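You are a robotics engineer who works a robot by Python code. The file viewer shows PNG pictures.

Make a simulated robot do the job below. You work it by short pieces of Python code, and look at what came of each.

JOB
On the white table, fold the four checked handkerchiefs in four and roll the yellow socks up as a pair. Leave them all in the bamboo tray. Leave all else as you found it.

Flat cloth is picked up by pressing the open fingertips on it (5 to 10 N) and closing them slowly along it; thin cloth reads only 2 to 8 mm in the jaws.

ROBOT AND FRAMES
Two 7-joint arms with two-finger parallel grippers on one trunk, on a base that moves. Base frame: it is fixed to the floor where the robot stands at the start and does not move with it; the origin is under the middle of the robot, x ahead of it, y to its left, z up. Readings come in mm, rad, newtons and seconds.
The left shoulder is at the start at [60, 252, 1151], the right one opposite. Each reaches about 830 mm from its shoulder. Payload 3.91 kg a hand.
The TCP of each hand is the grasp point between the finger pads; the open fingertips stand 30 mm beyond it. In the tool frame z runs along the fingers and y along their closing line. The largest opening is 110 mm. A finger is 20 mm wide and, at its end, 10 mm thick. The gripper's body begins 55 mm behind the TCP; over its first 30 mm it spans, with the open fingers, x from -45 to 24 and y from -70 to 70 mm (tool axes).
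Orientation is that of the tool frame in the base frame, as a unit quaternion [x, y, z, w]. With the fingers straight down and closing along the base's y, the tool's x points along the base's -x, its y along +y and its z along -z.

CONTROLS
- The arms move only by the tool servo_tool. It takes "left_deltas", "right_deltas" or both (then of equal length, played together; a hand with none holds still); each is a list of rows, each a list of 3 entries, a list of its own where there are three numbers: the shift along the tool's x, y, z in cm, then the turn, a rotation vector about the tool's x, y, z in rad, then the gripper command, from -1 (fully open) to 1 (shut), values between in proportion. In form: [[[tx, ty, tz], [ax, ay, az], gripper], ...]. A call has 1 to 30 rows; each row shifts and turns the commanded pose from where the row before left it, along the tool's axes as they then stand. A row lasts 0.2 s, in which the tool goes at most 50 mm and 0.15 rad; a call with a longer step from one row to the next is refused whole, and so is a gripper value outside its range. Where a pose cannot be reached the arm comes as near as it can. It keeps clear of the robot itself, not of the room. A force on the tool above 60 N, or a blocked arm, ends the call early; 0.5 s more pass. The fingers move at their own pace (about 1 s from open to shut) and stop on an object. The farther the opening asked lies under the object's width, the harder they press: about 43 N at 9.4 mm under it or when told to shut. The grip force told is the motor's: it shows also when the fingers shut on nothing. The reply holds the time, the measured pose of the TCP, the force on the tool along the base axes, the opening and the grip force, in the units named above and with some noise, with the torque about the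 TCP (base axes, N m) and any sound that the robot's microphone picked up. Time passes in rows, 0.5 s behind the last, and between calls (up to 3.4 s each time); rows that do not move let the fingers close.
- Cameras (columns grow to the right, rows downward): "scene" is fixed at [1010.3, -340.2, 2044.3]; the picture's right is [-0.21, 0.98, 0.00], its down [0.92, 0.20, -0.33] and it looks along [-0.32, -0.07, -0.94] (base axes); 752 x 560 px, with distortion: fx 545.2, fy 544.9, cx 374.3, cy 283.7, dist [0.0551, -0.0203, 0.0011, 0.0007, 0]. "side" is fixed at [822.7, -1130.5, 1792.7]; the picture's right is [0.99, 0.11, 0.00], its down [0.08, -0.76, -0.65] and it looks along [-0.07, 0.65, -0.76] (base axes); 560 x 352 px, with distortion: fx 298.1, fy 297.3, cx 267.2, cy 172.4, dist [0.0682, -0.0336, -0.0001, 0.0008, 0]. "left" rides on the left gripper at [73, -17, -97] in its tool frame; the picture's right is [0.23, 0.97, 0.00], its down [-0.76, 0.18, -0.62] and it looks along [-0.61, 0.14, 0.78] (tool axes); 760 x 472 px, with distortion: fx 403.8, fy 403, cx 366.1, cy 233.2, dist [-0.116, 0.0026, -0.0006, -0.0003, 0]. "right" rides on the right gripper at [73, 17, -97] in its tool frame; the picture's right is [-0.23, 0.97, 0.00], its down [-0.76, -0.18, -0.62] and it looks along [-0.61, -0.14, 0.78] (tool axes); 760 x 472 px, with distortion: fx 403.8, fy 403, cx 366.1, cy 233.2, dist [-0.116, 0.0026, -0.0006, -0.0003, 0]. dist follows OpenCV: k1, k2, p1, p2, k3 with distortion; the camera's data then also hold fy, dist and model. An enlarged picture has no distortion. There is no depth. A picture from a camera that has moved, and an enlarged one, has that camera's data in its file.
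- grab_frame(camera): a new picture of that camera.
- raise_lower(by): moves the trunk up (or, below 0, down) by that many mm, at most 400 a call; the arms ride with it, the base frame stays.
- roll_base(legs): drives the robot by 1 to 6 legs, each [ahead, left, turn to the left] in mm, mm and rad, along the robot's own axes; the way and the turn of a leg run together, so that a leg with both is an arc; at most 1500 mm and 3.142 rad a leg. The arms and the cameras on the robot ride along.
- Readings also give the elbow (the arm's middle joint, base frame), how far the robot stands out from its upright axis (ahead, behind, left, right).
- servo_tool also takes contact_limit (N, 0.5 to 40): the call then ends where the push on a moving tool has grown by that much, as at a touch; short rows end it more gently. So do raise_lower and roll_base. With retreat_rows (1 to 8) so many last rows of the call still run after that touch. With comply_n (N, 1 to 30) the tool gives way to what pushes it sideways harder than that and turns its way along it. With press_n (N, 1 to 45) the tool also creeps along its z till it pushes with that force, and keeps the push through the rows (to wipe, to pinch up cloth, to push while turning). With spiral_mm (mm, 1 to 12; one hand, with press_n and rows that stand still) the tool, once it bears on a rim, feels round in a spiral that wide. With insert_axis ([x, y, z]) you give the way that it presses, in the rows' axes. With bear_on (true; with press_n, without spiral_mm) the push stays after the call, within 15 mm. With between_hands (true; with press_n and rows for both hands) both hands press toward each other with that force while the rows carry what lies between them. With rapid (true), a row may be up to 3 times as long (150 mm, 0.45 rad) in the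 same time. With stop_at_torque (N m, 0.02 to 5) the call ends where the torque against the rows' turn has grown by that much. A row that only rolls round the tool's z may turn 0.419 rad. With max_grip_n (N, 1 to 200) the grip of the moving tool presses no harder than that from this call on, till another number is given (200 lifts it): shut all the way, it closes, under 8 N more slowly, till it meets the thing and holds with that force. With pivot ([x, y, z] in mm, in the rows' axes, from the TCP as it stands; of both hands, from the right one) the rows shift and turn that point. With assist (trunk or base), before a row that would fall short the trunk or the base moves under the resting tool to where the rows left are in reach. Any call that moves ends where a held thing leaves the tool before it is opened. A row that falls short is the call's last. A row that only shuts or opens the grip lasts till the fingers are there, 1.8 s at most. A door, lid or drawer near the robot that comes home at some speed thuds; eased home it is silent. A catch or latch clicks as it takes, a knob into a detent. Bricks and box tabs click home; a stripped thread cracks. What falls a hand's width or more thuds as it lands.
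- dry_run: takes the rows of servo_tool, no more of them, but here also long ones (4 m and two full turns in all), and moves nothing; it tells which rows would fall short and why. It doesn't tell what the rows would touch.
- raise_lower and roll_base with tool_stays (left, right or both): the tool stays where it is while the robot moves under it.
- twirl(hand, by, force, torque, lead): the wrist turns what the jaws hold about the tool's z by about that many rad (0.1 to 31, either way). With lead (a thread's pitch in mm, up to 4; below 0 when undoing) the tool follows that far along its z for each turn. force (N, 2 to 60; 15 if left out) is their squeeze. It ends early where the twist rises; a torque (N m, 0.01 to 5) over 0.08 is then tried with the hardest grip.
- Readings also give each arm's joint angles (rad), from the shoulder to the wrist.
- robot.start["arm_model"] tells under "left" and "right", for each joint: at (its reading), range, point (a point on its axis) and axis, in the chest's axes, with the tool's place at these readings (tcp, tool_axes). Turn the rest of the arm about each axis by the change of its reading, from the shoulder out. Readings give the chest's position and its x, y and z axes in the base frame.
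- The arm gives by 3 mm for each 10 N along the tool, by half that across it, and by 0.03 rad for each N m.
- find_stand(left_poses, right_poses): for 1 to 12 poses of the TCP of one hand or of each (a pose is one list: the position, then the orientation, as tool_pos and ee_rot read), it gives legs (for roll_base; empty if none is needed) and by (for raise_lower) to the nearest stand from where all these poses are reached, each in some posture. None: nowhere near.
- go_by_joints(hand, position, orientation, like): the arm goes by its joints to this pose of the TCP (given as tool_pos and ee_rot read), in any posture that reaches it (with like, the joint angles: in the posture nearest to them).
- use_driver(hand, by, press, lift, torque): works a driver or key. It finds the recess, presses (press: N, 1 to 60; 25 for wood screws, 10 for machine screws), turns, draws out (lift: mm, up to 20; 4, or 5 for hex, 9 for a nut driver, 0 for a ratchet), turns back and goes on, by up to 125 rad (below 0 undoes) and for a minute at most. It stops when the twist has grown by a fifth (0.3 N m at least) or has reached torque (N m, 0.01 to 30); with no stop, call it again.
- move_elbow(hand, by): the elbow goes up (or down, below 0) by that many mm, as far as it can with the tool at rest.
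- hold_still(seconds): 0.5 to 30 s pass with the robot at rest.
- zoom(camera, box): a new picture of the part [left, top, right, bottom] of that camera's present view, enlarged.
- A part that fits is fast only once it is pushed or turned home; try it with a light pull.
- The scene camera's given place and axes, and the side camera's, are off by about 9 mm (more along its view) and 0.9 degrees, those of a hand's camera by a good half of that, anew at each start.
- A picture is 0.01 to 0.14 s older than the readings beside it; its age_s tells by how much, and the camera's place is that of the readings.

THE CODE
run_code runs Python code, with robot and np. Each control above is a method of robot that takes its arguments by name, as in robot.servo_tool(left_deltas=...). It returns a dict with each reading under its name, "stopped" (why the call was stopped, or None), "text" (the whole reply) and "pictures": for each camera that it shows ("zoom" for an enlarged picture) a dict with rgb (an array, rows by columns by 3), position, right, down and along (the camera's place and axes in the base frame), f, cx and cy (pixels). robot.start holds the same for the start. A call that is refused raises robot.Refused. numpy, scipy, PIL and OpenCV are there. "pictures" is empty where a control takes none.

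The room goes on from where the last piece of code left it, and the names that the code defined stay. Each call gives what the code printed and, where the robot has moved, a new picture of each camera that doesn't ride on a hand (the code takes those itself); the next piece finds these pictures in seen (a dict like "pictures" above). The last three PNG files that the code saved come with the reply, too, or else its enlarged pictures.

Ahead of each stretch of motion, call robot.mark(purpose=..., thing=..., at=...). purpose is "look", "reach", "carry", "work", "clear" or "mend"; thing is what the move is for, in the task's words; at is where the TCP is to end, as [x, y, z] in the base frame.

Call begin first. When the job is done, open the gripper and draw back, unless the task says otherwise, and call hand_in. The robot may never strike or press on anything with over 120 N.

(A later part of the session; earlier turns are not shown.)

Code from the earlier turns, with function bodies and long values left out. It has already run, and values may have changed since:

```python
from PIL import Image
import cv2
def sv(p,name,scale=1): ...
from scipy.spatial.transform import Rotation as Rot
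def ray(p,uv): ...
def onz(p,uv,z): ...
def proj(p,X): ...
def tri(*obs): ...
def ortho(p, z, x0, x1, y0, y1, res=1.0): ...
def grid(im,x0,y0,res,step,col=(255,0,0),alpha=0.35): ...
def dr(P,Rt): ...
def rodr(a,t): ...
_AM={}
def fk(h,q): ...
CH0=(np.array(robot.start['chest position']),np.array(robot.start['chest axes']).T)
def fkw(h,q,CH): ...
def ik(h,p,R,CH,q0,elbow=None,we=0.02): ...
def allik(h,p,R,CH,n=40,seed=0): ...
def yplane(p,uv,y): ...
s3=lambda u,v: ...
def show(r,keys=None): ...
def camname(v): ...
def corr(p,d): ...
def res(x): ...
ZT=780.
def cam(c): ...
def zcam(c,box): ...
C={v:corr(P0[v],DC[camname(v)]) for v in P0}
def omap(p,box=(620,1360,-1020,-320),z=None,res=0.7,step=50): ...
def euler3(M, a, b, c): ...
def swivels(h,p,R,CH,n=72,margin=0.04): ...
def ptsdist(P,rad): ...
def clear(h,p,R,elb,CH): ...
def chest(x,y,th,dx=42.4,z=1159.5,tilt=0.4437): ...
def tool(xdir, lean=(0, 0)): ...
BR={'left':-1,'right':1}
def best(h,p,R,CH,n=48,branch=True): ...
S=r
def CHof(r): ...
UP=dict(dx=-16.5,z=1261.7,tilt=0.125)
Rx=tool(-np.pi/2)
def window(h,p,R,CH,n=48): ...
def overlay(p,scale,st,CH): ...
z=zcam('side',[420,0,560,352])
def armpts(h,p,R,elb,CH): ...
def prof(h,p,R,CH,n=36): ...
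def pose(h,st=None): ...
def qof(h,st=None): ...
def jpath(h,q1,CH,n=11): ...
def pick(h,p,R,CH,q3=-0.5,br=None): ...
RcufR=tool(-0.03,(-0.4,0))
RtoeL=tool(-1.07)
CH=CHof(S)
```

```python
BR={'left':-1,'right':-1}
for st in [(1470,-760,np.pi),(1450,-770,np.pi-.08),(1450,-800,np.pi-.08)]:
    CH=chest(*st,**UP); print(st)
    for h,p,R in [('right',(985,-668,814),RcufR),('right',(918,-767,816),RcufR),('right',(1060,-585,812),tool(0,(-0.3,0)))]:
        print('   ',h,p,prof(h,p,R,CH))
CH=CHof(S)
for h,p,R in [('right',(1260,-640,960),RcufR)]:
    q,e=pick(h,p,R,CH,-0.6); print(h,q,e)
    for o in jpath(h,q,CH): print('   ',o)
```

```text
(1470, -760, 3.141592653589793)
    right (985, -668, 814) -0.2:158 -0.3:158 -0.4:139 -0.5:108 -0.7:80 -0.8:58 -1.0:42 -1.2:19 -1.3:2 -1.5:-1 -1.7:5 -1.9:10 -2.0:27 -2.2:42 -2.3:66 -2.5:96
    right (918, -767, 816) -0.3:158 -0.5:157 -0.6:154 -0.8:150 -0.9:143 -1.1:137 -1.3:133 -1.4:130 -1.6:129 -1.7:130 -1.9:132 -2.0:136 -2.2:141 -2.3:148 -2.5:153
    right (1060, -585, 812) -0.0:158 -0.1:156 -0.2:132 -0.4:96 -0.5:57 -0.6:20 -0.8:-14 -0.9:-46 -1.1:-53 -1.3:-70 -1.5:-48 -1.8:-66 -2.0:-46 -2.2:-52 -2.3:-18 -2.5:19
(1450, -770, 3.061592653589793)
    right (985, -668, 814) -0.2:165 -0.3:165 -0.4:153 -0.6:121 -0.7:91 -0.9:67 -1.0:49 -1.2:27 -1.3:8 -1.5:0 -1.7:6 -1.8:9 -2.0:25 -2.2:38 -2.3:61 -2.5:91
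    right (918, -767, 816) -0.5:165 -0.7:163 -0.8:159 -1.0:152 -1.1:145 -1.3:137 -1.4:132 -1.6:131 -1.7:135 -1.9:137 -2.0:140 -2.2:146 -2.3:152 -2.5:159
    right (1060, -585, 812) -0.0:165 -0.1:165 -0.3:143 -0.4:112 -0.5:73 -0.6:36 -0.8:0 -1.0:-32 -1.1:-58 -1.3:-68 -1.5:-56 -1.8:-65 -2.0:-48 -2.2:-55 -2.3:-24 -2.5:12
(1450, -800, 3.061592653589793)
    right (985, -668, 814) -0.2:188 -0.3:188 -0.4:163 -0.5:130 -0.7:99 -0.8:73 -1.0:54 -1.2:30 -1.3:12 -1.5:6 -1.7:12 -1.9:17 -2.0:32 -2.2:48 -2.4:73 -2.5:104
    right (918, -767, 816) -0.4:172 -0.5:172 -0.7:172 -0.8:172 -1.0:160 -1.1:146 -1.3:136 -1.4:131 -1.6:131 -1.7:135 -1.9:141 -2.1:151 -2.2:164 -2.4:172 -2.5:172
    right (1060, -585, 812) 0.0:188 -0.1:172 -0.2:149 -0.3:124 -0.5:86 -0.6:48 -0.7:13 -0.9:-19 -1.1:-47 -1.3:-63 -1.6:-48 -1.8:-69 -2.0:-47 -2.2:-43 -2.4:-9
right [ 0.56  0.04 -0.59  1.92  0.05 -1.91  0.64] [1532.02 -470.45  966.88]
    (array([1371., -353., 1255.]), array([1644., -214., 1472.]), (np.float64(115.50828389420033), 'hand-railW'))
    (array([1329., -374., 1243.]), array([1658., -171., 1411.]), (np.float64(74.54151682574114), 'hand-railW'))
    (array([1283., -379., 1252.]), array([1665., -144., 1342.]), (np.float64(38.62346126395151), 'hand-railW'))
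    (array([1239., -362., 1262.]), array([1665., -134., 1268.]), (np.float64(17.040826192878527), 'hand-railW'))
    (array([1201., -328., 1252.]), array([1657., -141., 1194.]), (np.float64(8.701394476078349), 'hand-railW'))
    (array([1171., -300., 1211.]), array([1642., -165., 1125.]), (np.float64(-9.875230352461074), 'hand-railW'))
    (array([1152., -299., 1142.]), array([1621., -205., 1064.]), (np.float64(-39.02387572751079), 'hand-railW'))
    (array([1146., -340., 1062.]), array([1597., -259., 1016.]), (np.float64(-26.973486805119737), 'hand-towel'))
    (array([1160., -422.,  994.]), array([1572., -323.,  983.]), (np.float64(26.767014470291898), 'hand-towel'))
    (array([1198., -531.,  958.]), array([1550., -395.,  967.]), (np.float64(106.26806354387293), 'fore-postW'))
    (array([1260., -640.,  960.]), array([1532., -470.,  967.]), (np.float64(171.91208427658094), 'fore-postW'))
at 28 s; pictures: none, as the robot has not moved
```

```python
CH=CHof(S)
def near(h,p,R,CH,q0,elb=None):
    so=swivels(h,np.array(p,float),R,CH,144)
    return min(so,key=lambda s:np.linalg.norm(s[0]-q0)) if so else None
def jp2(h,q0,q1,CH,n=13):
    out=[]
    for t in np.linspace(0,1,n):
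        p,R,P=fkw(h,q0+(q1-q0)*t,CH); out.append((p.round(),P[3].round(),clear(h,p,R,P[3],CH)))
    return out
for mid in [(1380,-550,1220),(1380,-620,1200),(1420,-600,1150),(1350,-650,1200)]:
  q0,e0=near('right',mid,pose('right')[1],CH,qof('right'))
  for tg in [(1300,-680,960),(1360,-660,960)]:
    q,e=pick('right',tg,RcufR,CH,-0.7)
    o=jp2('right',q0,q,CH); k=min(o,key=lambda s:s[2][0])
    a=np.array(mid,float);b=np.array(tg,float);u=(b-a)/np.linalg.norm(b-a)
    dev=max(np.linalg.norm(np.cross(x[0]-a,u)) for x in o)
    print(mid,q0,e0,tg,q,k,dev)
```

```text
(1380, -550, 1220) [-0.43  2.53  0.9   2.14 -0.86  1.24 -2.02] [1528.26 -293.27 1492.  ] (1300, -680, 960) [ 0.37 -0.22 -0.54  1.98 -0.29 -1.93  0.44] (array([1216., -325.,  978.]), array([1651., -321.,  962.]), (np.float64(-36.2662722675937), 'hand-towel')) 374.08830428916195
(1380, -550, 1220) [-0.43  2.53  0.9   2.14 -0.86  1.24 -2.02] [1528.26 -293.27 1492.  ] (1360, -660, 960) [ 0.13 -0.31 -0.52  2.19 -0.49 -1.92  0.25] (array([1255., -292., 1044.]), array([1714., -270.,  990.]), (np.float64(-36.69641768576551), 'hand-postW')) 328.9847831064615
(1380, -620, 1200) [ 1.68  0.48 -1.12  2.09 -1.35  1.96 -1.49] [1385.96 -337.45 1267.33] (1300, -680, 960) [ 0.37 -0.22 -0.54  1.98 -0.29 -1.93  0.44] (array([1448., -761., 1225.]), array([1379., -373., 1200.]), (np.float64(7.546227608021482), 'elbow-railW')) 243.4503703842668
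(1380, -620, 1200) [ 1.68  0.48 -1.12  2.09 -1.35  1.96 -1.49] [1385.96 -337.45 1267.33] (1360, -660, 960) [ 0.13 -0.31 -0.52  2.19 -0.49 -1.92  0.25] (array([1462., -764., 1214.]), array([1380., -377., 1187.]), (np.float64(8.520441361507608), 'elbow-railW')) 242.57877707509437
(1420, -600, 1150) [-0.97  2.52  1.37  2.3  -1.21  1.39 -1.54] [1436.34 -295.9  1386.21] (1300, -680, 960) [ 0.37 -0.22 -0.54  1.98 -0.29 -1.93  0.44] (array([1253., -279.,  971.]), array([1691., -318.,  960.]), (np.float64(-19.89828302939061), 'hand-postW')) 429.85997025148146
(1420, -600, 1150) [-0.97  2.52  1.37  2.3  -1.21  1.39 -1.54] [1436.34 -295.9  1386.21] (1360, -660, 960) [ 0.13 -0.31 -0.52  2.19 -0.49 -1.92  0.25] (array([1271., -300., 1194.]), array([1743., -164., 1127.]), (np.float64(-2.016586442127924), 'hand-railW')) 382.6544217260696
(1350, -650, 1200) [ 1.69  0.38 -1.16  1.94 -1.41  1.96 -1.56] [1375.17 -367.35 1270.21] (1300, -680, 960) [ 0.37 -0.22 -0.54  1.98 -0.29 -1.93  0.44] (array([1421., -792., 1221.]), array([1372., -398., 1201.]), (np.float64(17.804963782875205), 'elbow-railW')) 225.31849952790867
(1350, -650, 1200) [ 1.69  0.38 -1.16  1.94 -1.41  1.96 -1.56] [1375.17 -367.35 1270.21] (1360, -660, 960) [ 0.13 -0.31 -0.52  2.19 -0.49 -1.92  0.25] (array([1435., -795., 1210.]), array([1374., -403., 1188.]), (np.float64(20.082679861118294), 'elbow-railW')) 238.398179610337
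at 28 s; pictures: none, as the robot has not moved
```

```python
robot.mark(purpose='reach',thing='yellow sock',at=[1390,-620,1255])
r=robot.roll_base(legs=[[-20,270,0]]); S=r; show(r)
CH=CHof(S); b=np.array(S['robot x, y, heading']); off=np.array([b[0]-1470,b[1]+770,0])
TG={'left':(np.array([1235,-820,930.])+off,RtoeL,-0.8),'right':(np.array([1020,-680,940.])+off,RcufR,-0.65)}
QT={}
for h,(p,R,q3) in TG.items():
    q,e=pick(h,p,R,CH,q3); QT[h]=q; o=jp2(h,qof(h),q,CH); print(h,p,q,e,min(o,key=lambda s:s[2][0]))
```

```text
stopped: None
time_s 30.8 | robot x, y, heading [1716.2, -989.2, 3.146] | chest position [1732.4, -988.1, 1261.9] | stands out [410.0, 280.0, 330.0, 590.0] | trunk travel left (down, up) [-513.0, 1.0] | 
left [1349.1, -967.5, 1263.7] [1.0, 0.002, 0.0, 0.001] F [-0.1, 0.3, 0.0] w 109.9 g 0.1 elb [1422.8, -1266.9, 1425.1] q [2.218, 0.171, -1.609, 1.578, 2.087, -1.62, 1.417]
right [1391.7, -621.6, 1256.4] [1.0, -0.001, 0.002, -0.001] F [0.2, 0.1, 0.0] w 109.9 g 0.1 elb [1665.2, -483.7, 1472.0] q [0.028, 2.25, 0.314, 2.026, -0.885, 1.431, -2.594]
left [ 1481.2 -1039.2   930. ] [ 0.88  0.38 -1.32  2.23  0.89 -1.93  0.56] [ 1486.79 -1334.45  1030.87] (array([1346., -986., 1188.]), array([ 1394., -1277.,  1358.]), (np.float64(165.30181557389392), 'hand-railG'))
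right [1266.2 -899.2  940. ] [ 0.6   0.14 -0.66  1.86  0.16 -1.82  0.73] [1539.57 -707.2   975.11] (array([1168., -560., 1151.]), array([1644., -456., 1090.]), (np.float64(119.90183197979056), 'hand-railW'))
at 31 s; pictures: scene, side
```

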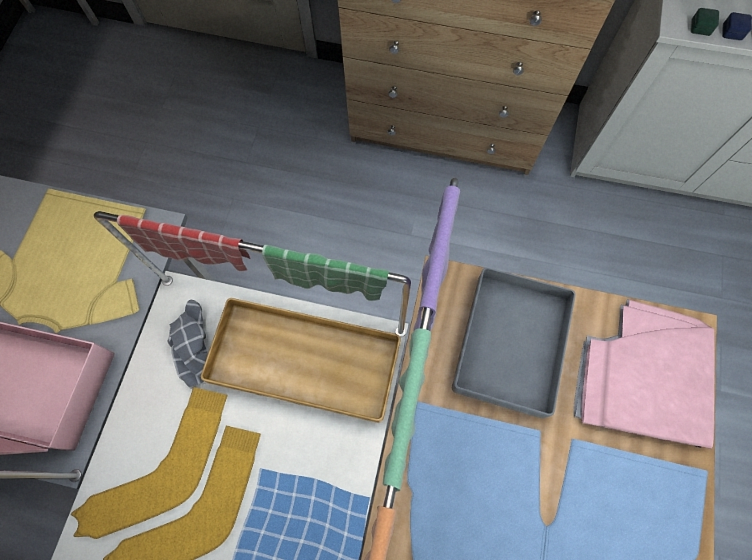

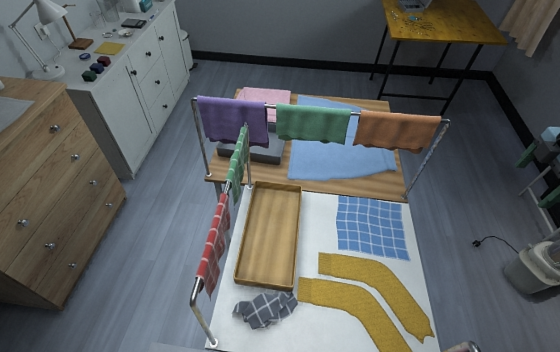

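```python
TG['left']=(np.array([1225,-820,900.])+off,tool(-1.07,(-0.2,0)),-0.8)
for h in ['left','right']:
    p,R,q3=TG[h]; q,e=pick(h,p,R,CHof(S),q3); print(q,e)
    robot.mark(purpose='reach',thing='yellow sock',at=list(p))
    try:
        r=robot.go_by_joints(hand=h,position=list(p),orientation=list(Rot.from_matrix(R).as_quat()),like=list(q)); S=r; show(r)
    except robot.Refused as ex: print('refused',ex)
```

```text
[-0.14 -0.29 -0.58  2.24 -0.51 -1.92 -0.81] [ 1770.46 -1129.82   949.48]
refused it found no way there; nothing moved
[ 0.6   0.14 -0.66  1.86  0.16 -1.82  0.73] [1539.57 -707.2   975.11]
refused it found no way there; nothing moved
at 31 s; pictures: scene, side
```

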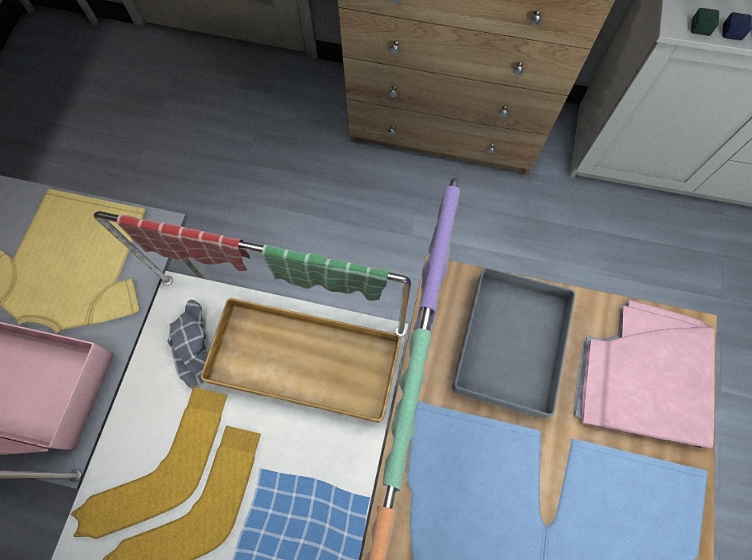

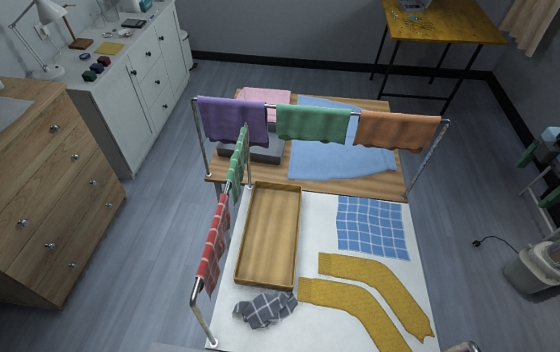

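```python
CH=CHof(S)
p=np.array([1215,-820,900.])+off; R=tool(-1.07,(-0.1,0))
so=[(qq,ee) for qq,ee in swivels('left',p,R,CH,144,margin=0.1) if qq[5]<0 and 0.25<qq[1]<1.57 and qq[0]>0.3]
q,e=max(so,key=lambda s:s[0][2]); print(q,e)
robot.mark(purpose='reach',thing='yellow sock',at=list(p))
try:
    r=robot.go_by_joints(hand='left',position=list(p),orientation=list(Rot.from_matrix(R).as_quat()),like=list(q)); S=r; show(r)
except robot.Refused as ex: print('refused',ex)
CH=CHof(S); q0=qof('right'); a=pose('right')[0]; out=[]
for x in [1200,1250,1300]:
  for y in [-900,-800,-720,-640]:
    for z in [930,1000]:
      for q3 in [-0.4,-0.7,-1.0]:
        b=np.array([x,y,z],float); k=pick('right',b,RcufR,CH,q3)
        if k is None or k[0][1]<0.1: continue
        o=jp2('right',q0,k[0],CH); u=(b-a); dev=max(np.linalg.norm(s[0]-(a+u*np.clip((s[0]-a)@u/(u@u),0,1))) for s in o)
        out.append((round(dev),x,y,z,k[0].round(2),round(min(s[2][0] for s in o))))
out.sort(key=lambda s:s[0])
for o in out[:10]+[o for o in out if o[2]<=-800][:8]: print(o)
```

```text
[ 0.77  0.38 -1.29  2.18  0.67 -1.9   0.43] [ 1511.78 -1335.45  1009.12]
stopped: None
time_s 34.5 | robot x, y, heading [1716.2, -989.6, 3.146] | chest position [1732.6, -989.4, 1261.7] | stands out [380.0, 280.0, 420.0, 590.0] | trunk travel left (down, up) [-513.0, 1.0] | 
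left [1461.1, -1039.3, 899.7] [0.859, -0.51, -0.041, 0.025] F [-0.1, -0.1, -0.2] w 109.9 g 0.0 elb [1499.0, -1339.8, 1021.1] q [0.831, 0.389, -1.347, 2.173, 0.712, -1.861, 0.476]
right [1391.5, -622.9, 1256.8] [1.0, -0.001, 0.002, -0.001] F [-0.1, 0.1, -0.2] w 109.9 g 0.0 elb [1665.2, -483.7, 1472.0] q [0.026, 2.25, 0.314, 2.026, -0.885, 1.431, -2.594]
(160, 1300, -640, 930, array([ 0.78,  1.17, -0.99,  2.05,  0.84, -1.19,  0.91]), 93)
(162, 1300, -640, 1000, array([ 0.93,  1.22, -0.97,  2.14,  0.99, -1.31,  0.9 ]), 107)
(165, 1300, -720, 930, array([ 0.82,  0.96, -1.03,  2.1 ,  0.72, -1.38,  1.04]), 127)
(165, 1300, -720, 1000, array([ 0.97,  1.  , -1.  ,  2.18,  0.87, -1.51,  1.06]), 136)
(171, 1300, -640, 930, array([ 0.54,  1.07, -0.68,  2.05,  0.79, -1.3 ,  0.8 ]), 93)
(171, 1300, -640, 1000, array([ 0.71,  1.15, -0.7 ,  2.14,  0.95, -1.41,  0.83]), 111)
(175, 1300, -720, 1000, array([ 0.73,  0.88, -0.7 ,  2.18,  0.78, -1.66,  0.92]), 132)
(178, 1300, -720, 930, array([ 0.56,  0.82, -0.68,  2.1 ,  0.62, -1.53,  0.86]), 121)
(179, 1300, -800, 1000, array([ 0.95,  0.73, -0.99,  2.17,  0.75, -1.72,  1.14]), 149)
(181, 1300, -800, 930, array([ 0.8 ,  0.71, -1.02,  2.08,  0.59, -1.58,  1.1 ]), 135)
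(179, 1300, -800, 1000, array([ 0.95,  0.73, -0.99,  2.17,  0.75, -1.72,  1.14]), 149)
(181, 1300, -800, 930, array([ 0.8 ,  0.71, -1.02,  2.08,  0.59, -1.58,  1.1 ]), 135)
(189, 1300, -800, 1000, array([ 0.74,  0.58, -0.72,  2.17,  0.6 , -1.87,  0.95]), 144)
(192, 1300, -800, 1000, array([ 0.68,  0.52, -0.64,  2.17,  0.54, -1.91,  0.88]), 143)
(193, 1300, -800, 930, array([ 0.57,  0.55, -0.7 ,  2.08,  0.43, -1.71,  0.86]), 130)
(200, 1250, -800, 1000, array([ 1.03,  0.68, -1.01,  1.98,  0.77, -1.65,  1.05]), 124)
(203, 1250, -800, 930, array([ 0.86,  0.64, -0.98,  1.9 ,  0.62, -1.54,  1.  ]), 108)
(204, 1300, -800, 930, array([ 0.38,  0.27, -0.41,  2.08,  0.19, -1.82,  0.53]), 126)
at 34 s; pictures: scene, side
```

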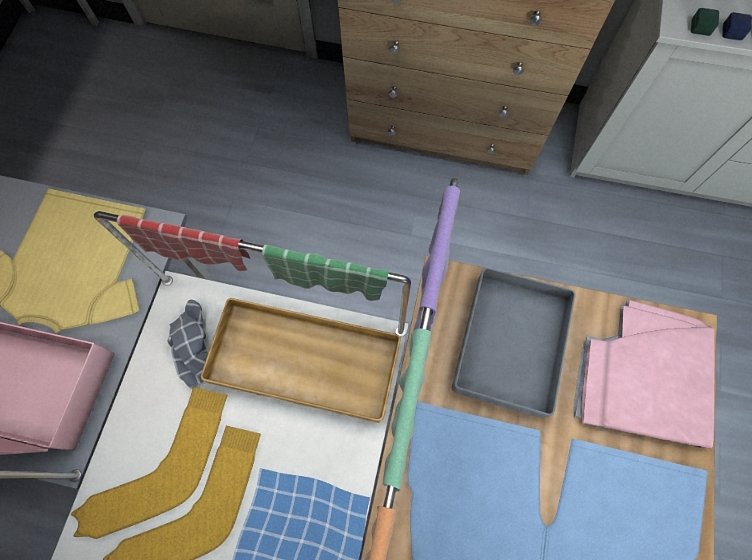

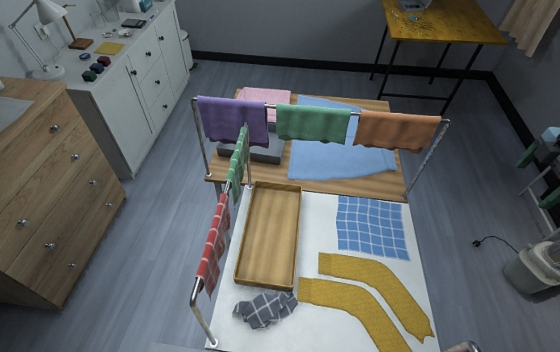

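```python
from scipy.spatial.transform import Slerp
GR={'left':-1.,'right':-1.}
def gcmd(w): return float(np.clip(1-2*w/110.,-1,1))
def plan(way,step=35,ang=0.11):
    """way: list of dicts {'left':(p,R,g),'right':(p,R,g),'n':rows}; None entries keep the value. returns absolute rows per hand"""
    hs=[h for h in ['left','right'] if any(h in w for w in way)]
    cur={h:(*pose(h),GR[h]) for h in hs}; out={h:[] for h in hs}
    for w in way:
        tg={}
        for h in hs:
            t=w.get(h,(None,None,None))
            tg[h]=(cur[h][0] if t[0] is None else np.array(t[0],float),cur[h][1] if t[1] is None else t[1],cur[h][2] if t[2] is None else t[2])
        n=max([1]+[int(np.ceil(max(np.linalg.norm(tg[h][0]-cur[h][0])/w.get('step',step),Rot.from_matrix(cur[h][1].T@tg[h][1]).magnitude()/w.get('ang',ang))-1e-6)) for h in hs])
        n=max(n,w.get('n',1))
        for h in hs:
            rv=Rot.from_matrix(cur[h][1].T@tg[h][1]).as_rotvec()
            for i in range(1,n+1):
                t=i/n; out[h].append((cur[h][0]+(tg[h][0]-cur[h][0])*t,cur[h][1]@Rot.from_rotvec(rv*t).as_matrix(),cur[h][2]+(tg[h][2]-cur[h][2])*t))
            cur[h]=tg[h]
    return out
def deltas(h,rows,start=None):
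    p,R=start or pose(h); D=[]
    for p2,R2,g in rows:
        D.append([list(map(float,R.T@(p2-p)/10)),list(map(float,Rot.from_matrix(R.T@R2).as_rotvec())),float(g)]); p,R=p2,R2
    return D
def jac(h,q,CH):
    p,R,P,A=fk(h,q); p=CH[1]@p+CH[0]; P=P@CH[1].T+CH[0]; A=A@CH[1].T
    return np.vstack([np.cross(A,p-P).T,200*A.T]),p,CH[1]@R,P
def predict(h,rows,q0=None,CH=None):
    CH=CH or CHof(S); q=(qof(h) if q0 is None else q0).copy(); rg=_AM[h][5]; out=[]
    for p2,R2,g in rows:
        for it in range(8):
            J,p,R,P=jac(h,q,CH); e=np.r_[p2-p,200*Rot.from_matrix(R2@R.T).as_rotvec()]
            dq=J.T@np.linalg.solve(J@J.T+25*np.eye(6),e)
            lock=((q+dq<rg[:,0]+.04)|(q+dq>rg[:,1]-.04))
            if lock.any():
                J2=J*(~lock); dq=J2.T@np.linalg.solve(J2@J2.T+25*np.eye(6),e)
            q=np.clip(q+dq*min(1,0.3/np.abs(dq).max()+1e-9),rg[:,0]+.03,rg[:,1]-.03)
        p,R,P=fkw(h,q,CH); out.append((q.copy(),P[3],clear(h,p,R,P[3],CH),np.linalg.norm(p-p2)))
    return out
def check(pl,dry=True):
    for h,rows in pl.items():
        o=predict(h,rows); i=int(np.argmin([k[2][0] for k in o]))
        print(h,len(rows),'rows; min clear %.0f %s @%d; max err %.0f; end q'%(*o[i][2],i,max(k[3] for k in o)),o[-1][0],'elb',o[-1][1].round())
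    if dry and len(rows)<=30: print('dry:',robot.dry_run(**{h+'_deltas':deltas(h,rows) for h,rows in pl.items()})['text'])
def run(pl,quiet=False,**kw):
    global S
    n=len(next(iter(pl.values())))
    for i in range(0,n,30):
        r=robot.servo_tool(**{h+'_deltas':deltas(h,rows[i:i+30]) for h,rows in pl.items()},**kw); S=r
        for h,rows in pl.items(): GR[h]=rows[i:i+30][-1][2]
        if r['stopped']: break
    if not quiet: brief(r)
    return r
KNOWN=set(robot.start.keys())
def brief(r):
    print('t',r['time_s'],'stopped:',r['stopped'],{k:v for k,v in r.items() if k not in KNOWN}, 'chest',r['chest position'])
    CH=CHof(r)
    for h in ['left','right']:
        p,R=pose(h,r); c=clear(h,p,R,np.array(r[h+'_elbow']),CH)
        print(' ',h,r[h+'_tool_pos'],'F',r[h+'_contact_force'],'w',r[h+'_grip_width'],'g',r[h+'_grip_force'],'elb',np.round(r[h+'_elbow']),'q',np.array(r[h+'_joint angles']),'clr %.0f %s'%c)
p=np.array([1300,-800,930.])
robot.mark(purpose='reach',thing='yellow sock',at=[1266,-899,920])
for q3 in [-0.7,-1.0]:
    q,e=pick('right',p,RcufR,CHof(S),q3)
    try:
        r=robot.go_by_joints(hand='right',position=list(p),orientation=list(Rot.from_matrix(RcufR).as_quat()),like=list(q)); S=r; brief(r); break
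    except robot.Refused as ex: print('refused',ex)
pl=plan([{'right':((1250,-895,910),None,gcmd(52)),'left':(None,None,gcmd(52))}]); check(pl)
```

```text
refused it found no way there; nothing moved
refused it found no way there; nothing moved
left 14 rows; min clear 269 hand-postG @4; max err 0; end q [ 0.83  0.39 -1.35  2.17  0.71 -1.86  0.48] elb [ 1499. -1339.  1021.]
right 14 rows; min clear 183 hand-postG @9; max err 99; end q [-1.12  2.52  0.79  1.93 -1.55  0.66 -1.93] elb [1439. -560. 1329.]
dry: right hand would fall short: row 11, 12, 13, 14 (row 11: joint 1, 2 at its end (1 is at the shoulder); short by 32.0 mm and 0.0 rad; another posture of the arm reaches the last pose; with assist the robot looks for a place from which the rows are in reach)
at 34 s; pictures: scene, side
```

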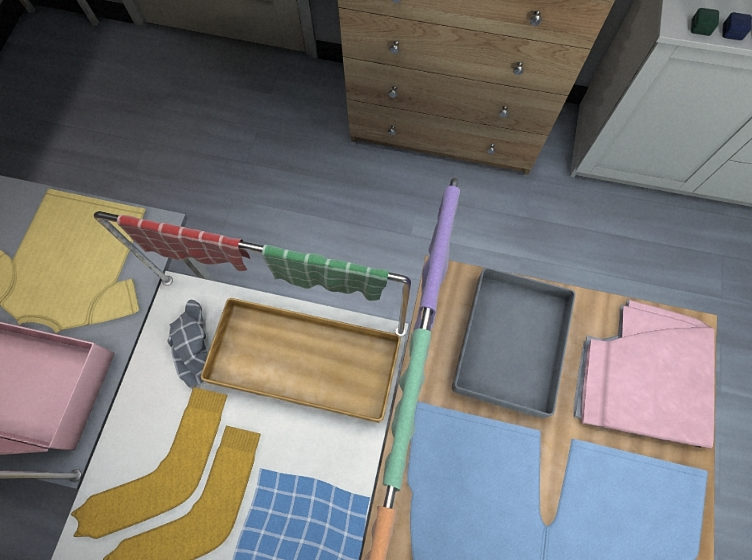

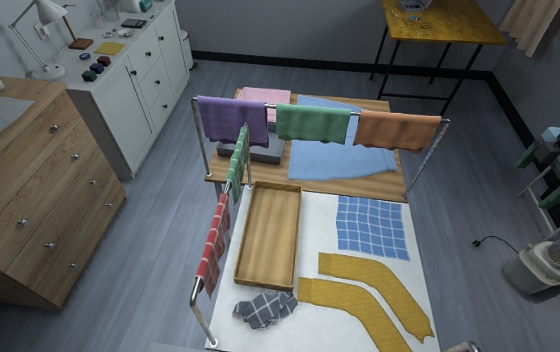

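```python
CH=CHof(S); q0=qof('right'); a=pose('right')[0]; out=[]
for x in [1250,1300,1360]:
  for y in [-820,-750,-680,-620]:
    for z in [930,1020]:
     for ln in [0.4,0.7]:
      R=tool(-0.03,(-ln,0))
      for q3 in [-0.6,-1.0]:
        b=np.array([x,y,z],float); k=pick('right',b,R,CH,q3)
        if k is None or k[0][1]<0.2: continue
        o=jp2('right',q0,k[0],CH); u=(b-a); dev=max(np.linalg.norm(s[0]-(a+u*t)) for s,t in zip(o,np.linspace(0,1,13)))
        out.append((round(dev),x,y,z,ln,k[0].round(2),round(min(s[2][0] for s in o)),R))
out.sort(key=lambda s:s[0])
for o in out[:12]: print(o[:-1])
print([o[:-1] for o in out if o[1:5]==(1300,-820,930,0.4)])
```

```text
(101, 1360, -620, 930, 0.7, array([ 0.54,  1.44, -1.1 ,  2.3 ,  0.13, -0.86,  1.45]), 146)
(113, 1360, -680, 930, 0.7, array([ 0.44,  1.24, -0.97,  2.36,  0.12, -1.09,  1.36]), 173)
(122, 1360, -620, 930, 0.7, array([ 0.03,  1.36, -0.54,  2.3 ,  0.19, -0.88,  1.29]), 164)
(125, 1300, -620, 930, 0.7, array([ 0.57,  1.29, -0.98,  2.14,  0.32, -0.86,  1.23]), 120)
(125, 1360, -750, 930, 0.7, array([ 0.47,  0.99, -1.  ,  2.38,  0.06, -1.34,  1.28]), 186)
(125, 1360, -680, 930, 0.7, array([ 0.14,  1.13, -0.62,  2.36,  0.15, -1.11,  1.17]), 179)
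(129, 1300, -680, 930, 0.7, array([ 0.64,  1.15, -1.04,  2.2 ,  0.26, -1.06,  1.26]), 144)
(131, 1300, -620, 1020, 0.7, array([ 0.86,  1.42, -1.05,  2.28,  0.58, -0.97,  1.16]), 136)
(134, 1360, -750, 930, 0.7, array([ 0.16,  0.79, -0.62,  2.38,  0.04, -1.35,  0.98]), 189)
(137, 1300, -680, 1020, 0.7, array([ 0.81,  1.23, -0.97,  2.34,  0.51, -1.2 ,  1.19]), 158)
(144, 1300, -750, 930, 0.7, array([ 0.59,  0.91, -0.98,  2.21,  0.17, -1.28,  1.19]), 162)
(144, 1300, -620, 930, 0.7, array([ 0.25,  1.19, -0.58,  2.14,  0.37, -0.92,  1.04]), 128)
[(221, 1300, -820, 930, 0.4, array([ 0.78,  0.64, -0.99,  2.06,  0.55, -1.63,  1.09]), 136), (240, 1300, -820, 930, 0.4, array([ 0.49,  0.38, -0.6 ,  2.06,  0.29, -1.79,  0.74]), 130)]
at 34 s; pictures: none, as the robot has not moved
```

```python
robot.mark(purpose='reach',thing='yellow sock',at=[1300,-750,930])
for p,ln,q3 in [((1300,-750,930),0.7,-0.7),((1300,-750,930),0.7,-1.0),((1360,-750,930),0.7,-1.0),((1360,-680,930),0.7,-1.0),((1360,-620,930),0.7,-1.1)]:
    R=tool(-0.03,(-ln,0)); q,e=pick('right',p,R,CHof(S),q3)
    try:
        r=robot.go_by_joints(hand='right',position=[float(k) for k in p],orientation=list(Rot.from_matrix(R).as_quat()),like=list(q)); S=r; print(p,q); brief(r); break
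    except robot.Refused as ex: print('refused',p,ex)
pl=plan([{'right':((1250,-895,910),RcufR,gcmd(52)),'left':(None,None,gcmd(52))}]); check(pl)
```

```text
refused (1300, -750, 930) it found no way there; nothing moved
refused (1300, -750, 930) it found no way there; nothing moved
refused (1360, -750, 930) it found no way there; nothing moved
(1360, -680, 930) [ 0.44  1.24 -0.97  2.36  0.12 -1.09  1.36]
t 40.0 stopped: None {} chest [1733.0, -989.5, 1261.9]
  left [1461.1, -1039.3, 899.8] F [-0.1, -0.1, -0.1] w 109.9 g 0.0 elb [ 1499. -1340.  1021.] q [ 0.83  0.39 -1.35  2.17  0.71 -1.86  0.48] clr 269 hand-postG
  right [1359.6, -680.6, 930.3] F [0.0, -0.3, 0.0] w 109.9 g 0.1 elb [1661. -431. 1136.] q [ 0.41  1.23 -0.94  2.36  0.12 -1.09  1.34] clr 267 fore-postW
left 7 rows; min clear 269 hand-postG @0; max err 0; end q [ 0.83  0.39 -1.35  2.17  0.71 -1.86  0.48] elb [ 1499. -1340.  1021.]
right 7 rows; min clear 121 hand-postG @6; max err 0; end q [ 0.86  0.38 -1.04  1.76  0.47 -1.6   1.06] elb [1489. -638. 1033.]
dry: every row is in reach
at 40 s; pictures: scene, side
```

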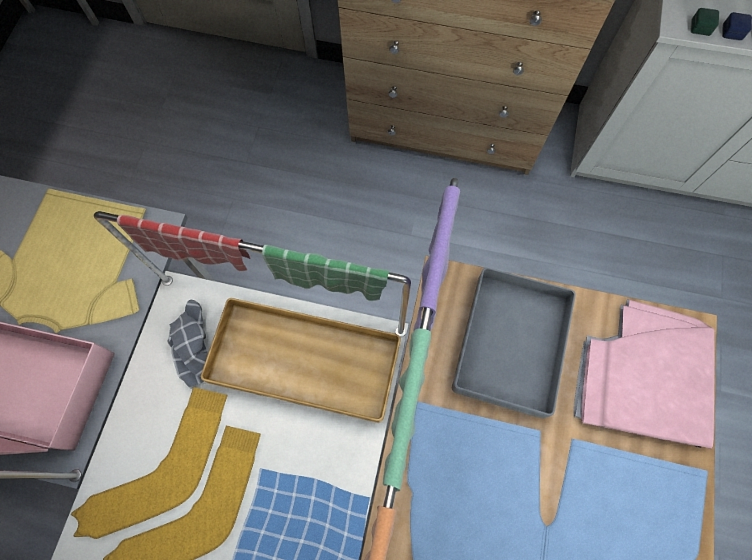

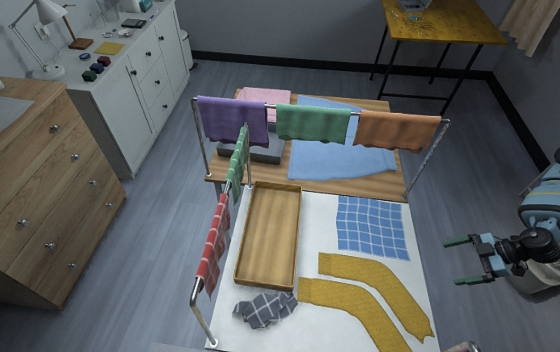

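```python
robot.mark(purpose='reach',thing='yellow sock',at=[1250,-895,910])
r=run(pl)
```

```text
t 42.0 stopped: None {"left joints allow a turn about the tool's z of": [4.363, -2.618], "right joints allow a turn about the tool's z of": [2.618, -4.887]} chest [1733.1, -989.0, 1262.0]
  left [1461.4, -1039.0, 899.7] F [-0.1, 0.0, 0.1] w 52.2 g 0.0 elb [ 1499. -1339.  1021.] q [ 0.83  0.39 -1.35  2.17  0.71 -1.86  0.48] clr 270 hand-postG
  right [1250.7, -894.6, 910.1] F [0.1, 0.0, -0.1] w 51.8 g 0.0 elb [1490. -639. 1032.] q [ 0.85  0.37 -1.03  1.76  0.47 -1.6   1.05] clr 122 hand-postG
at 42 s; pictures: scene, side
```

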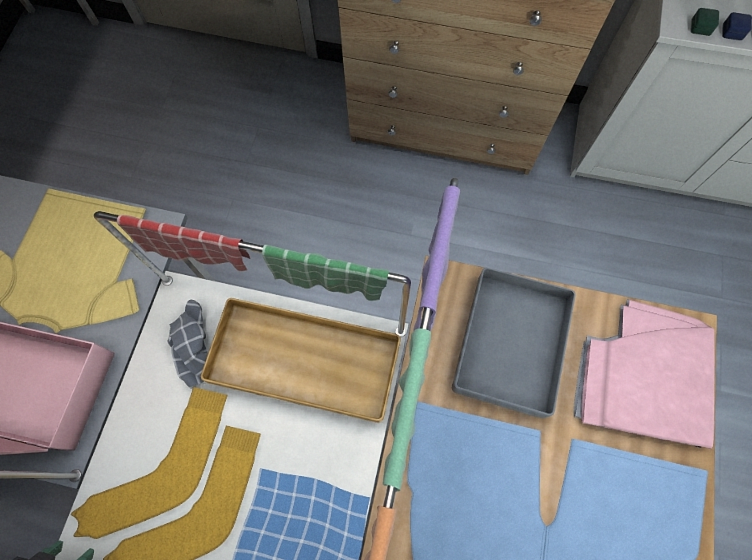

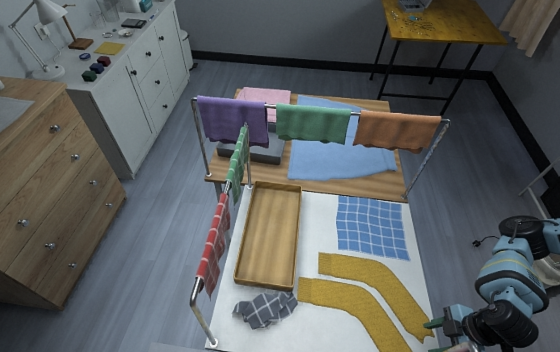

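```python
def base_to(x,y,th,**kw):
    global S
    b=S['robot x, y, heading']; dth=(th-b[2]+np.pi)%(2*np.pi)-np.pi
    d=Rot.from_euler('z',-(b[2]+dth/2)).apply([x-b[0],y-b[1],0])
    k=1 if abs(dth)<1e-4 else (dth/2)/np.sin(dth/2)
    r=robot.roll_base(legs=[[float(d[0]*k),float(d[1]*k),float(dth)]],**kw); S=r; print('base',r['robot x, y, heading']); brief(r); return r
robot.mark(purpose='reach',thing='yellow sock',at=[1004,-676,910])
r=robot.move_elbow(hand='right',by=-55); S=r; brief(r)
base_to(1470,-770,np.pi)
sv(cam('left'),'a.png',1.5); sv(cam('right'),'b.png',1.5)
```

```text
t 43.1 stopped: None {} chest [1732.7, -989.6, 1261.9]
  left [1461.3, -1039.5, 899.5] F [0.0, -0.1, -0.3] w 52.2 g 0.0 elb [ 1499. -1340.  1021.] q [ 0.83  0.39 -1.35  2.17  0.71 -1.86  0.48] clr 270 hand-postG
  right [1250.5, -894.7, 910.0] F [0.3, -0.2, 0.2] w 51.8 g 0.1 elb [1535. -692.  981.] q [ 0.63  0.19 -0.71  1.76  0.21 -1.71  0.77] clr 122 hand-postG
base [1471.1, -767.7, 3.134]
t 46.0 stopped: None {} chest [1489.2, -770.0, 1261.9]
  left [1217.4, -818.6, 899.8] F [-0.2, -0.1, 0.0] w 52.2 g 0.0 elb [ 1254. -1119.  1021.] q [ 0.83  0.39 -1.35  2.17  0.71 -1.86  0.48] clr 52 fore-postG
  right [1007.5, -672.5, 909.3] F [0.2, -0.2, -0.2] w 51.8 g 0.1 elb [1293. -472.  981.] q [ 0.63  0.19 -0.72  1.76  0.21 -1.7   0.77] clr 70 elbow-postW
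at 46 s; pictures: scene, side, a.png, b.png
```

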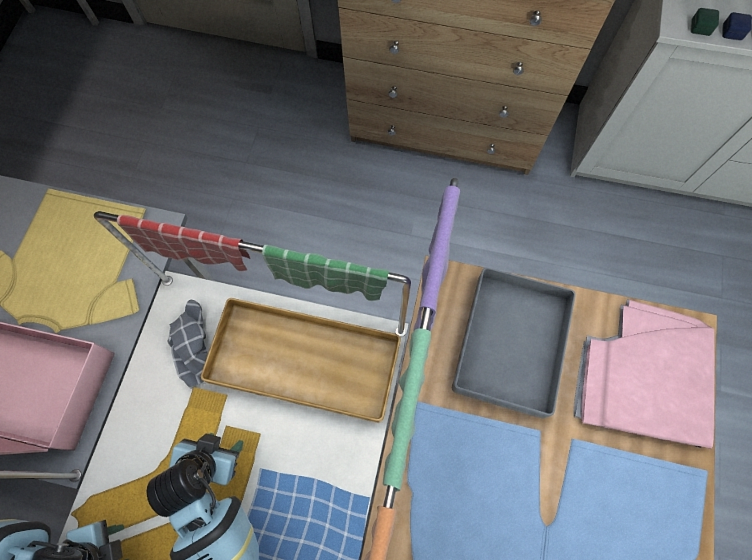

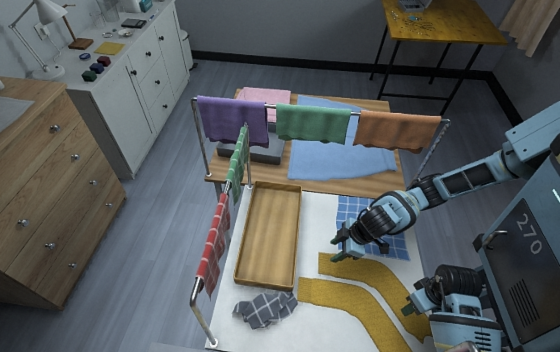

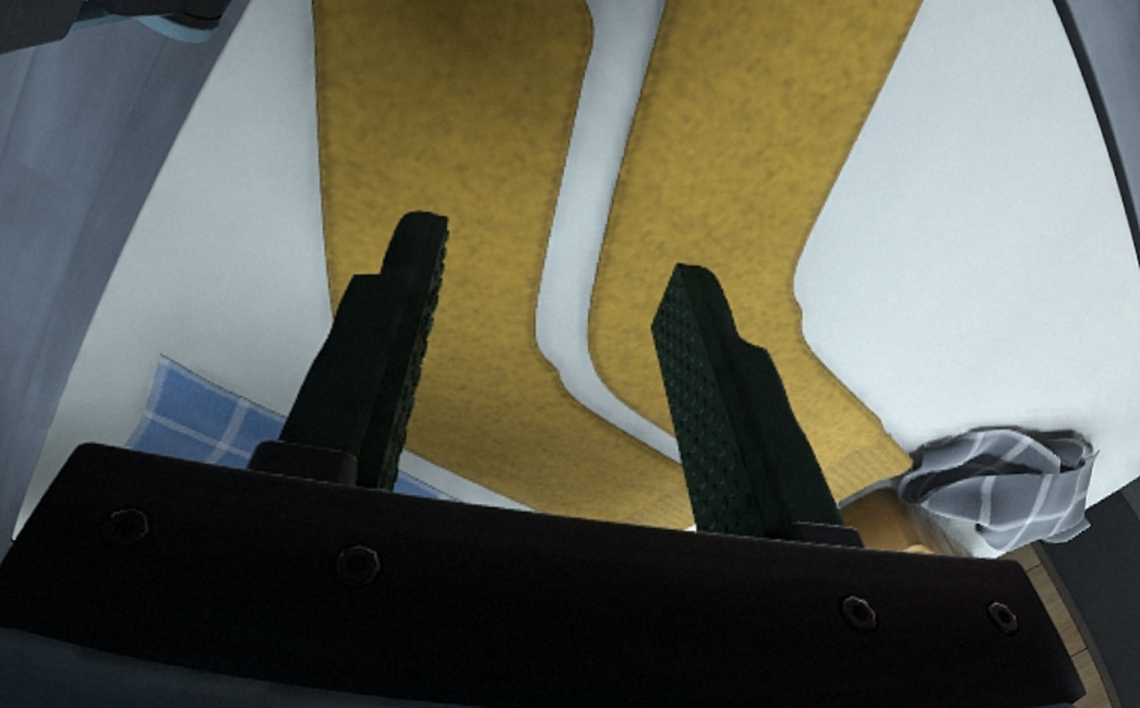

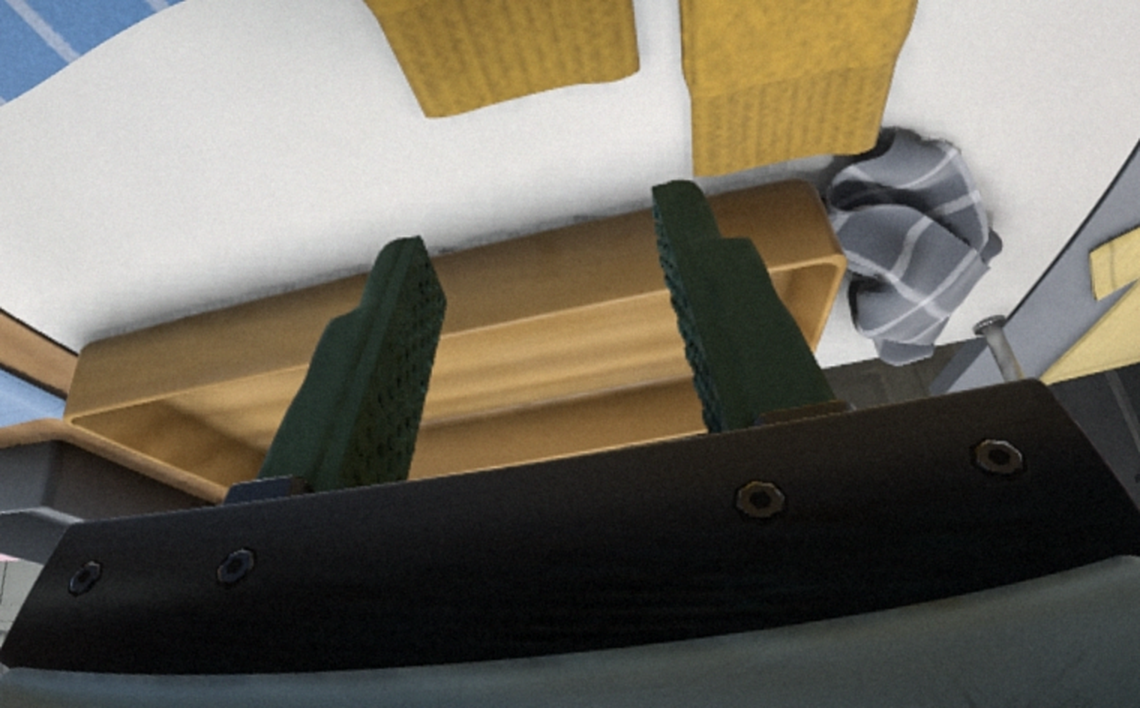

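```python
def tip(p,R): return np.array(p,float)-30*R[:,2]
def tipnow(h): p,R=pose(h); return p+30*R[:,2]
a=omap(cam('left'),(1100,1330,-950,-600),z=ZT+3,res=0.5); b=omap(cam('right'),(860,1090,-900,-550),z=ZT+3,res=0.5); sv(np.vstack([b,a]),'a.png')
RcufR=tool(-0.03,(-0.25,0)); RtoeL=tool(-1.07)
pl=plan([{'right':(tip((988,-669,ZT+16),RcufR),RcufR,None),'left':(tip((1248,-818,ZT+16),RtoeL),RtoeL,None),'step':25}]); check(pl)
robot.mark(purpose='reach',thing='yellow sock',at=[995,-669,812])
r=run(pl)
def still(hs,n,g=None):
    return {h+'_deltas':[[[0,0,0],[0,0,0],GR[h] if g is None else (g[h] if isinstance(g,dict) else g)] for i in range(n)] for h in hs}
r=robot.servo_tool(**still(['left','right'],7),press_n=7); S=r; brief(r); print(tipnow('left'),tipnow('right'))
sv(cam('left'),'b.png',1.2); sv(cam('right'),'c.png',1.2)
```

```text
left 4 rows; min clear 57 fore-postG @0; max err 0; end q [ 0.72  0.41 -1.42  2.04  0.65 -1.7   0.44] elb [ 1284. -1124.   999.]
right 4 rows; min clear 71 elbow-postW @0; max err 0; end q [ 0.64  0.15 -0.71  1.45  0.28 -1.55  0.7 ] elb [1290. -486.  981.]
dry: every row is in reach
t 47.3 stopped: None {"left joints allow a turn about the tool's z of": [4.189, -2.618], "right joints allow a turn about the tool's z of": [1.571, -4.363]} chest [1489.6, -770.4, 1261.9]
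  left [1248.4, -817.7, 826.0] F [-0.2, -0.1, -0.1] w 52.2 g 0.1 elb [ 1285. -1123.   998.] q [ 0.71  0.4  -1.42  2.04  0.65 -1.71  0.44] clr 75 fore-postG
  right [995.6, -669.7, 825.8] F [0.2, -0.1, 0.1] w 51.8 g 0.1 elb [1291. -488.  980.] q [ 0.63  0.14 -0.71  1.45  0.27 -1.55  0.69] clr 85 elbow-postW
t 48.9 stopped: None {'left_mean force': [-0.28, -0.01, 0.29], 'right_mean force': [0.45, 0.05, 1.94], "left joints allow a turn about the tool's z of": [4.189, -2.443], "right joints allow a turn about the tool's z of": [1.571, -4.363]} chest [1490.4, -770.4, 1261.9]
  left [1248.3, -818.2, 810.3] F [-0.5, -0.7, 5.9] w 52.2 g 0.0 elb [ 1290. -1124.   996.] q [ 0.7   0.41 -1.44  2.    0.62 -1.66  0.42] clr 78 fore-postG
  right [992.0, -669.4, 813.3] F [1.9, 0.8, 8.6] w 52.2 g 0.1 elb [1290. -491.  981.] q [ 0.63  0.13 -0.71  1.4   0.27 -1.51  0.68] clr 89 elbow-postW
[1248.25 -818.17  780.3 ] [ 984.39 -669.29  784.28]
at 49 s; pictures: scene, side, a.png, b.png, c.png
```

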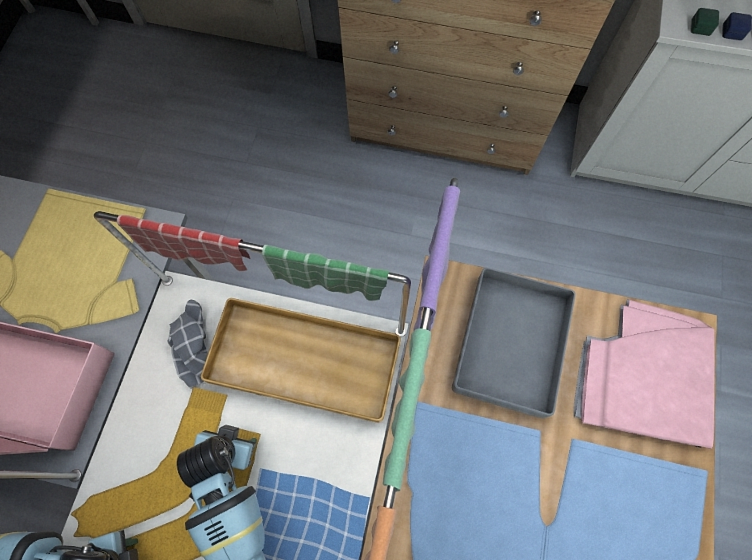

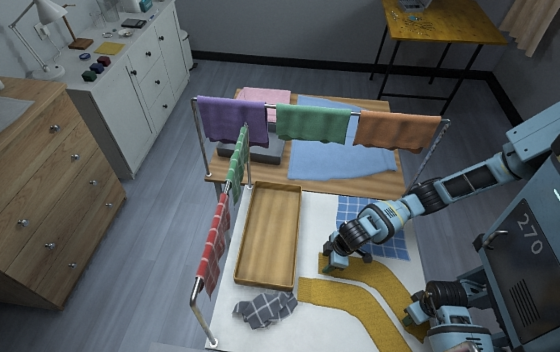

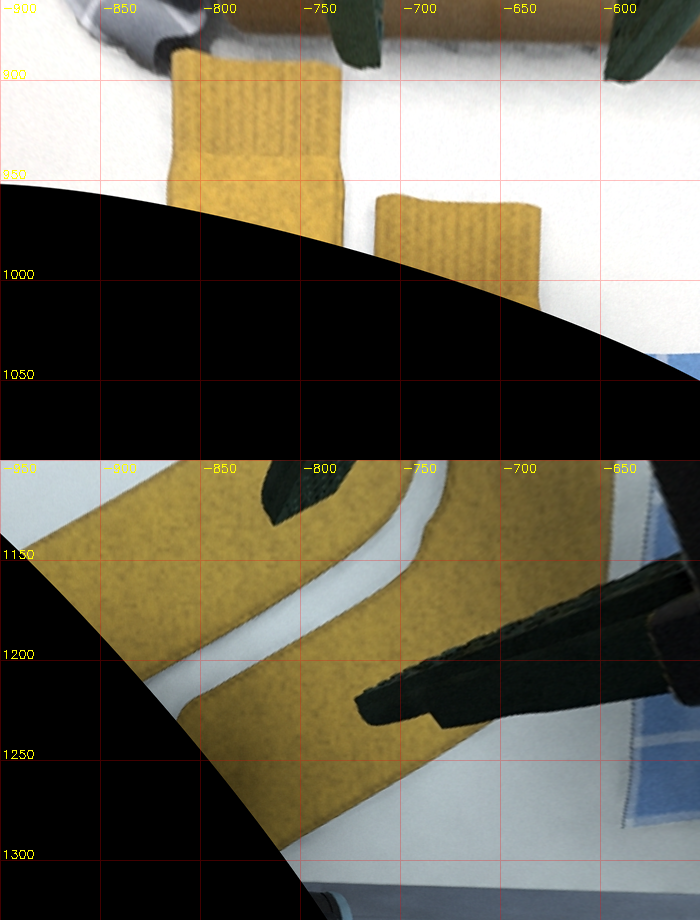

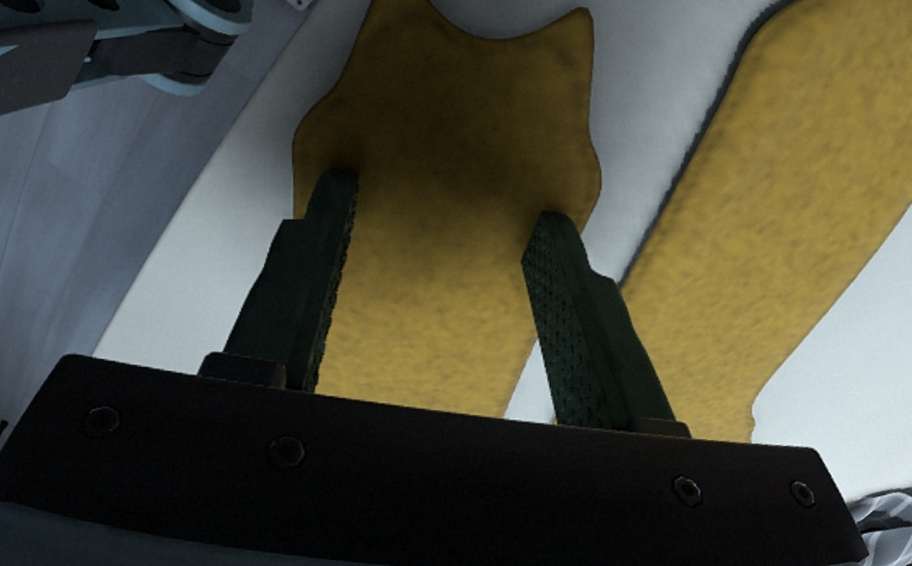

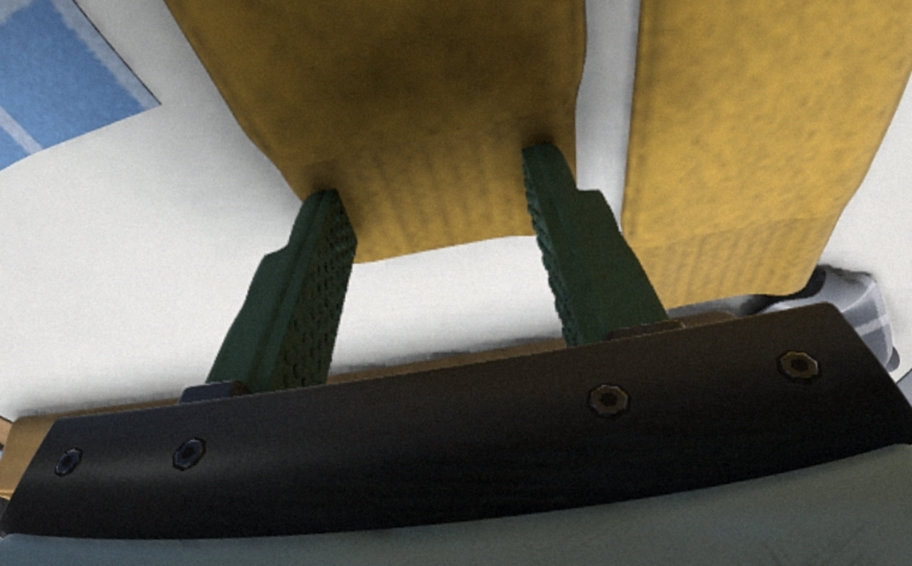

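```python
def pinch(hs,n=8,press=7,tail=2,**kw):
    global S
    D={}
    for h in hs:
        gs=list(np.linspace(GR[h],1,n+1)[1:])+[1]*tail
        D[h+'_deltas']=[[[0,0,0],[0,0,0],float(g)] for g in gs]; GR[h]=1.
    r=robot.servo_tool(**D,press_n=press,**kw); S=r; brief(r); return r
robot.mark(purpose='work',thing='yellow sock',at=[992,-669,813])
r=pinch(['left','right'])
sv(cam('left'),'b.png',1.2); sv(cam('right'),'c.png',1.2)
```

```text
t 57.4 stopped: None {'left_mean force': [0.03, -0.72, 7.0], 'right_mean force': [1.08, 0.39, 6.85], "left joints allow a turn about the tool's z of": [4.189, -2.443], "right joints allow a turn about the tool's z of": [1.571, -4.363]} chest [1489.9, -770.3, 1261.8]
  left [1248.5, -817.3, 810.3] F [-0.8, 0.3, 6.8] w 4.1 g 43.1 elb [ 1290. -1124.   995.] q [ 0.7   0.4  -1.43  2.    0.62 -1.66  0.42] clr 77 fore-postG
  right [991.5, -669.5, 813.4] F [1.9, 0.9, 8.7] w 3.3 g 43.1 elb [1290. -491.  980.] q [ 0.63  0.13 -0.71  1.4   0.27 -1.51  0.68] clr 89 elbow-postW
at 57 s; pictures: scene, side, b.png, c.png
```

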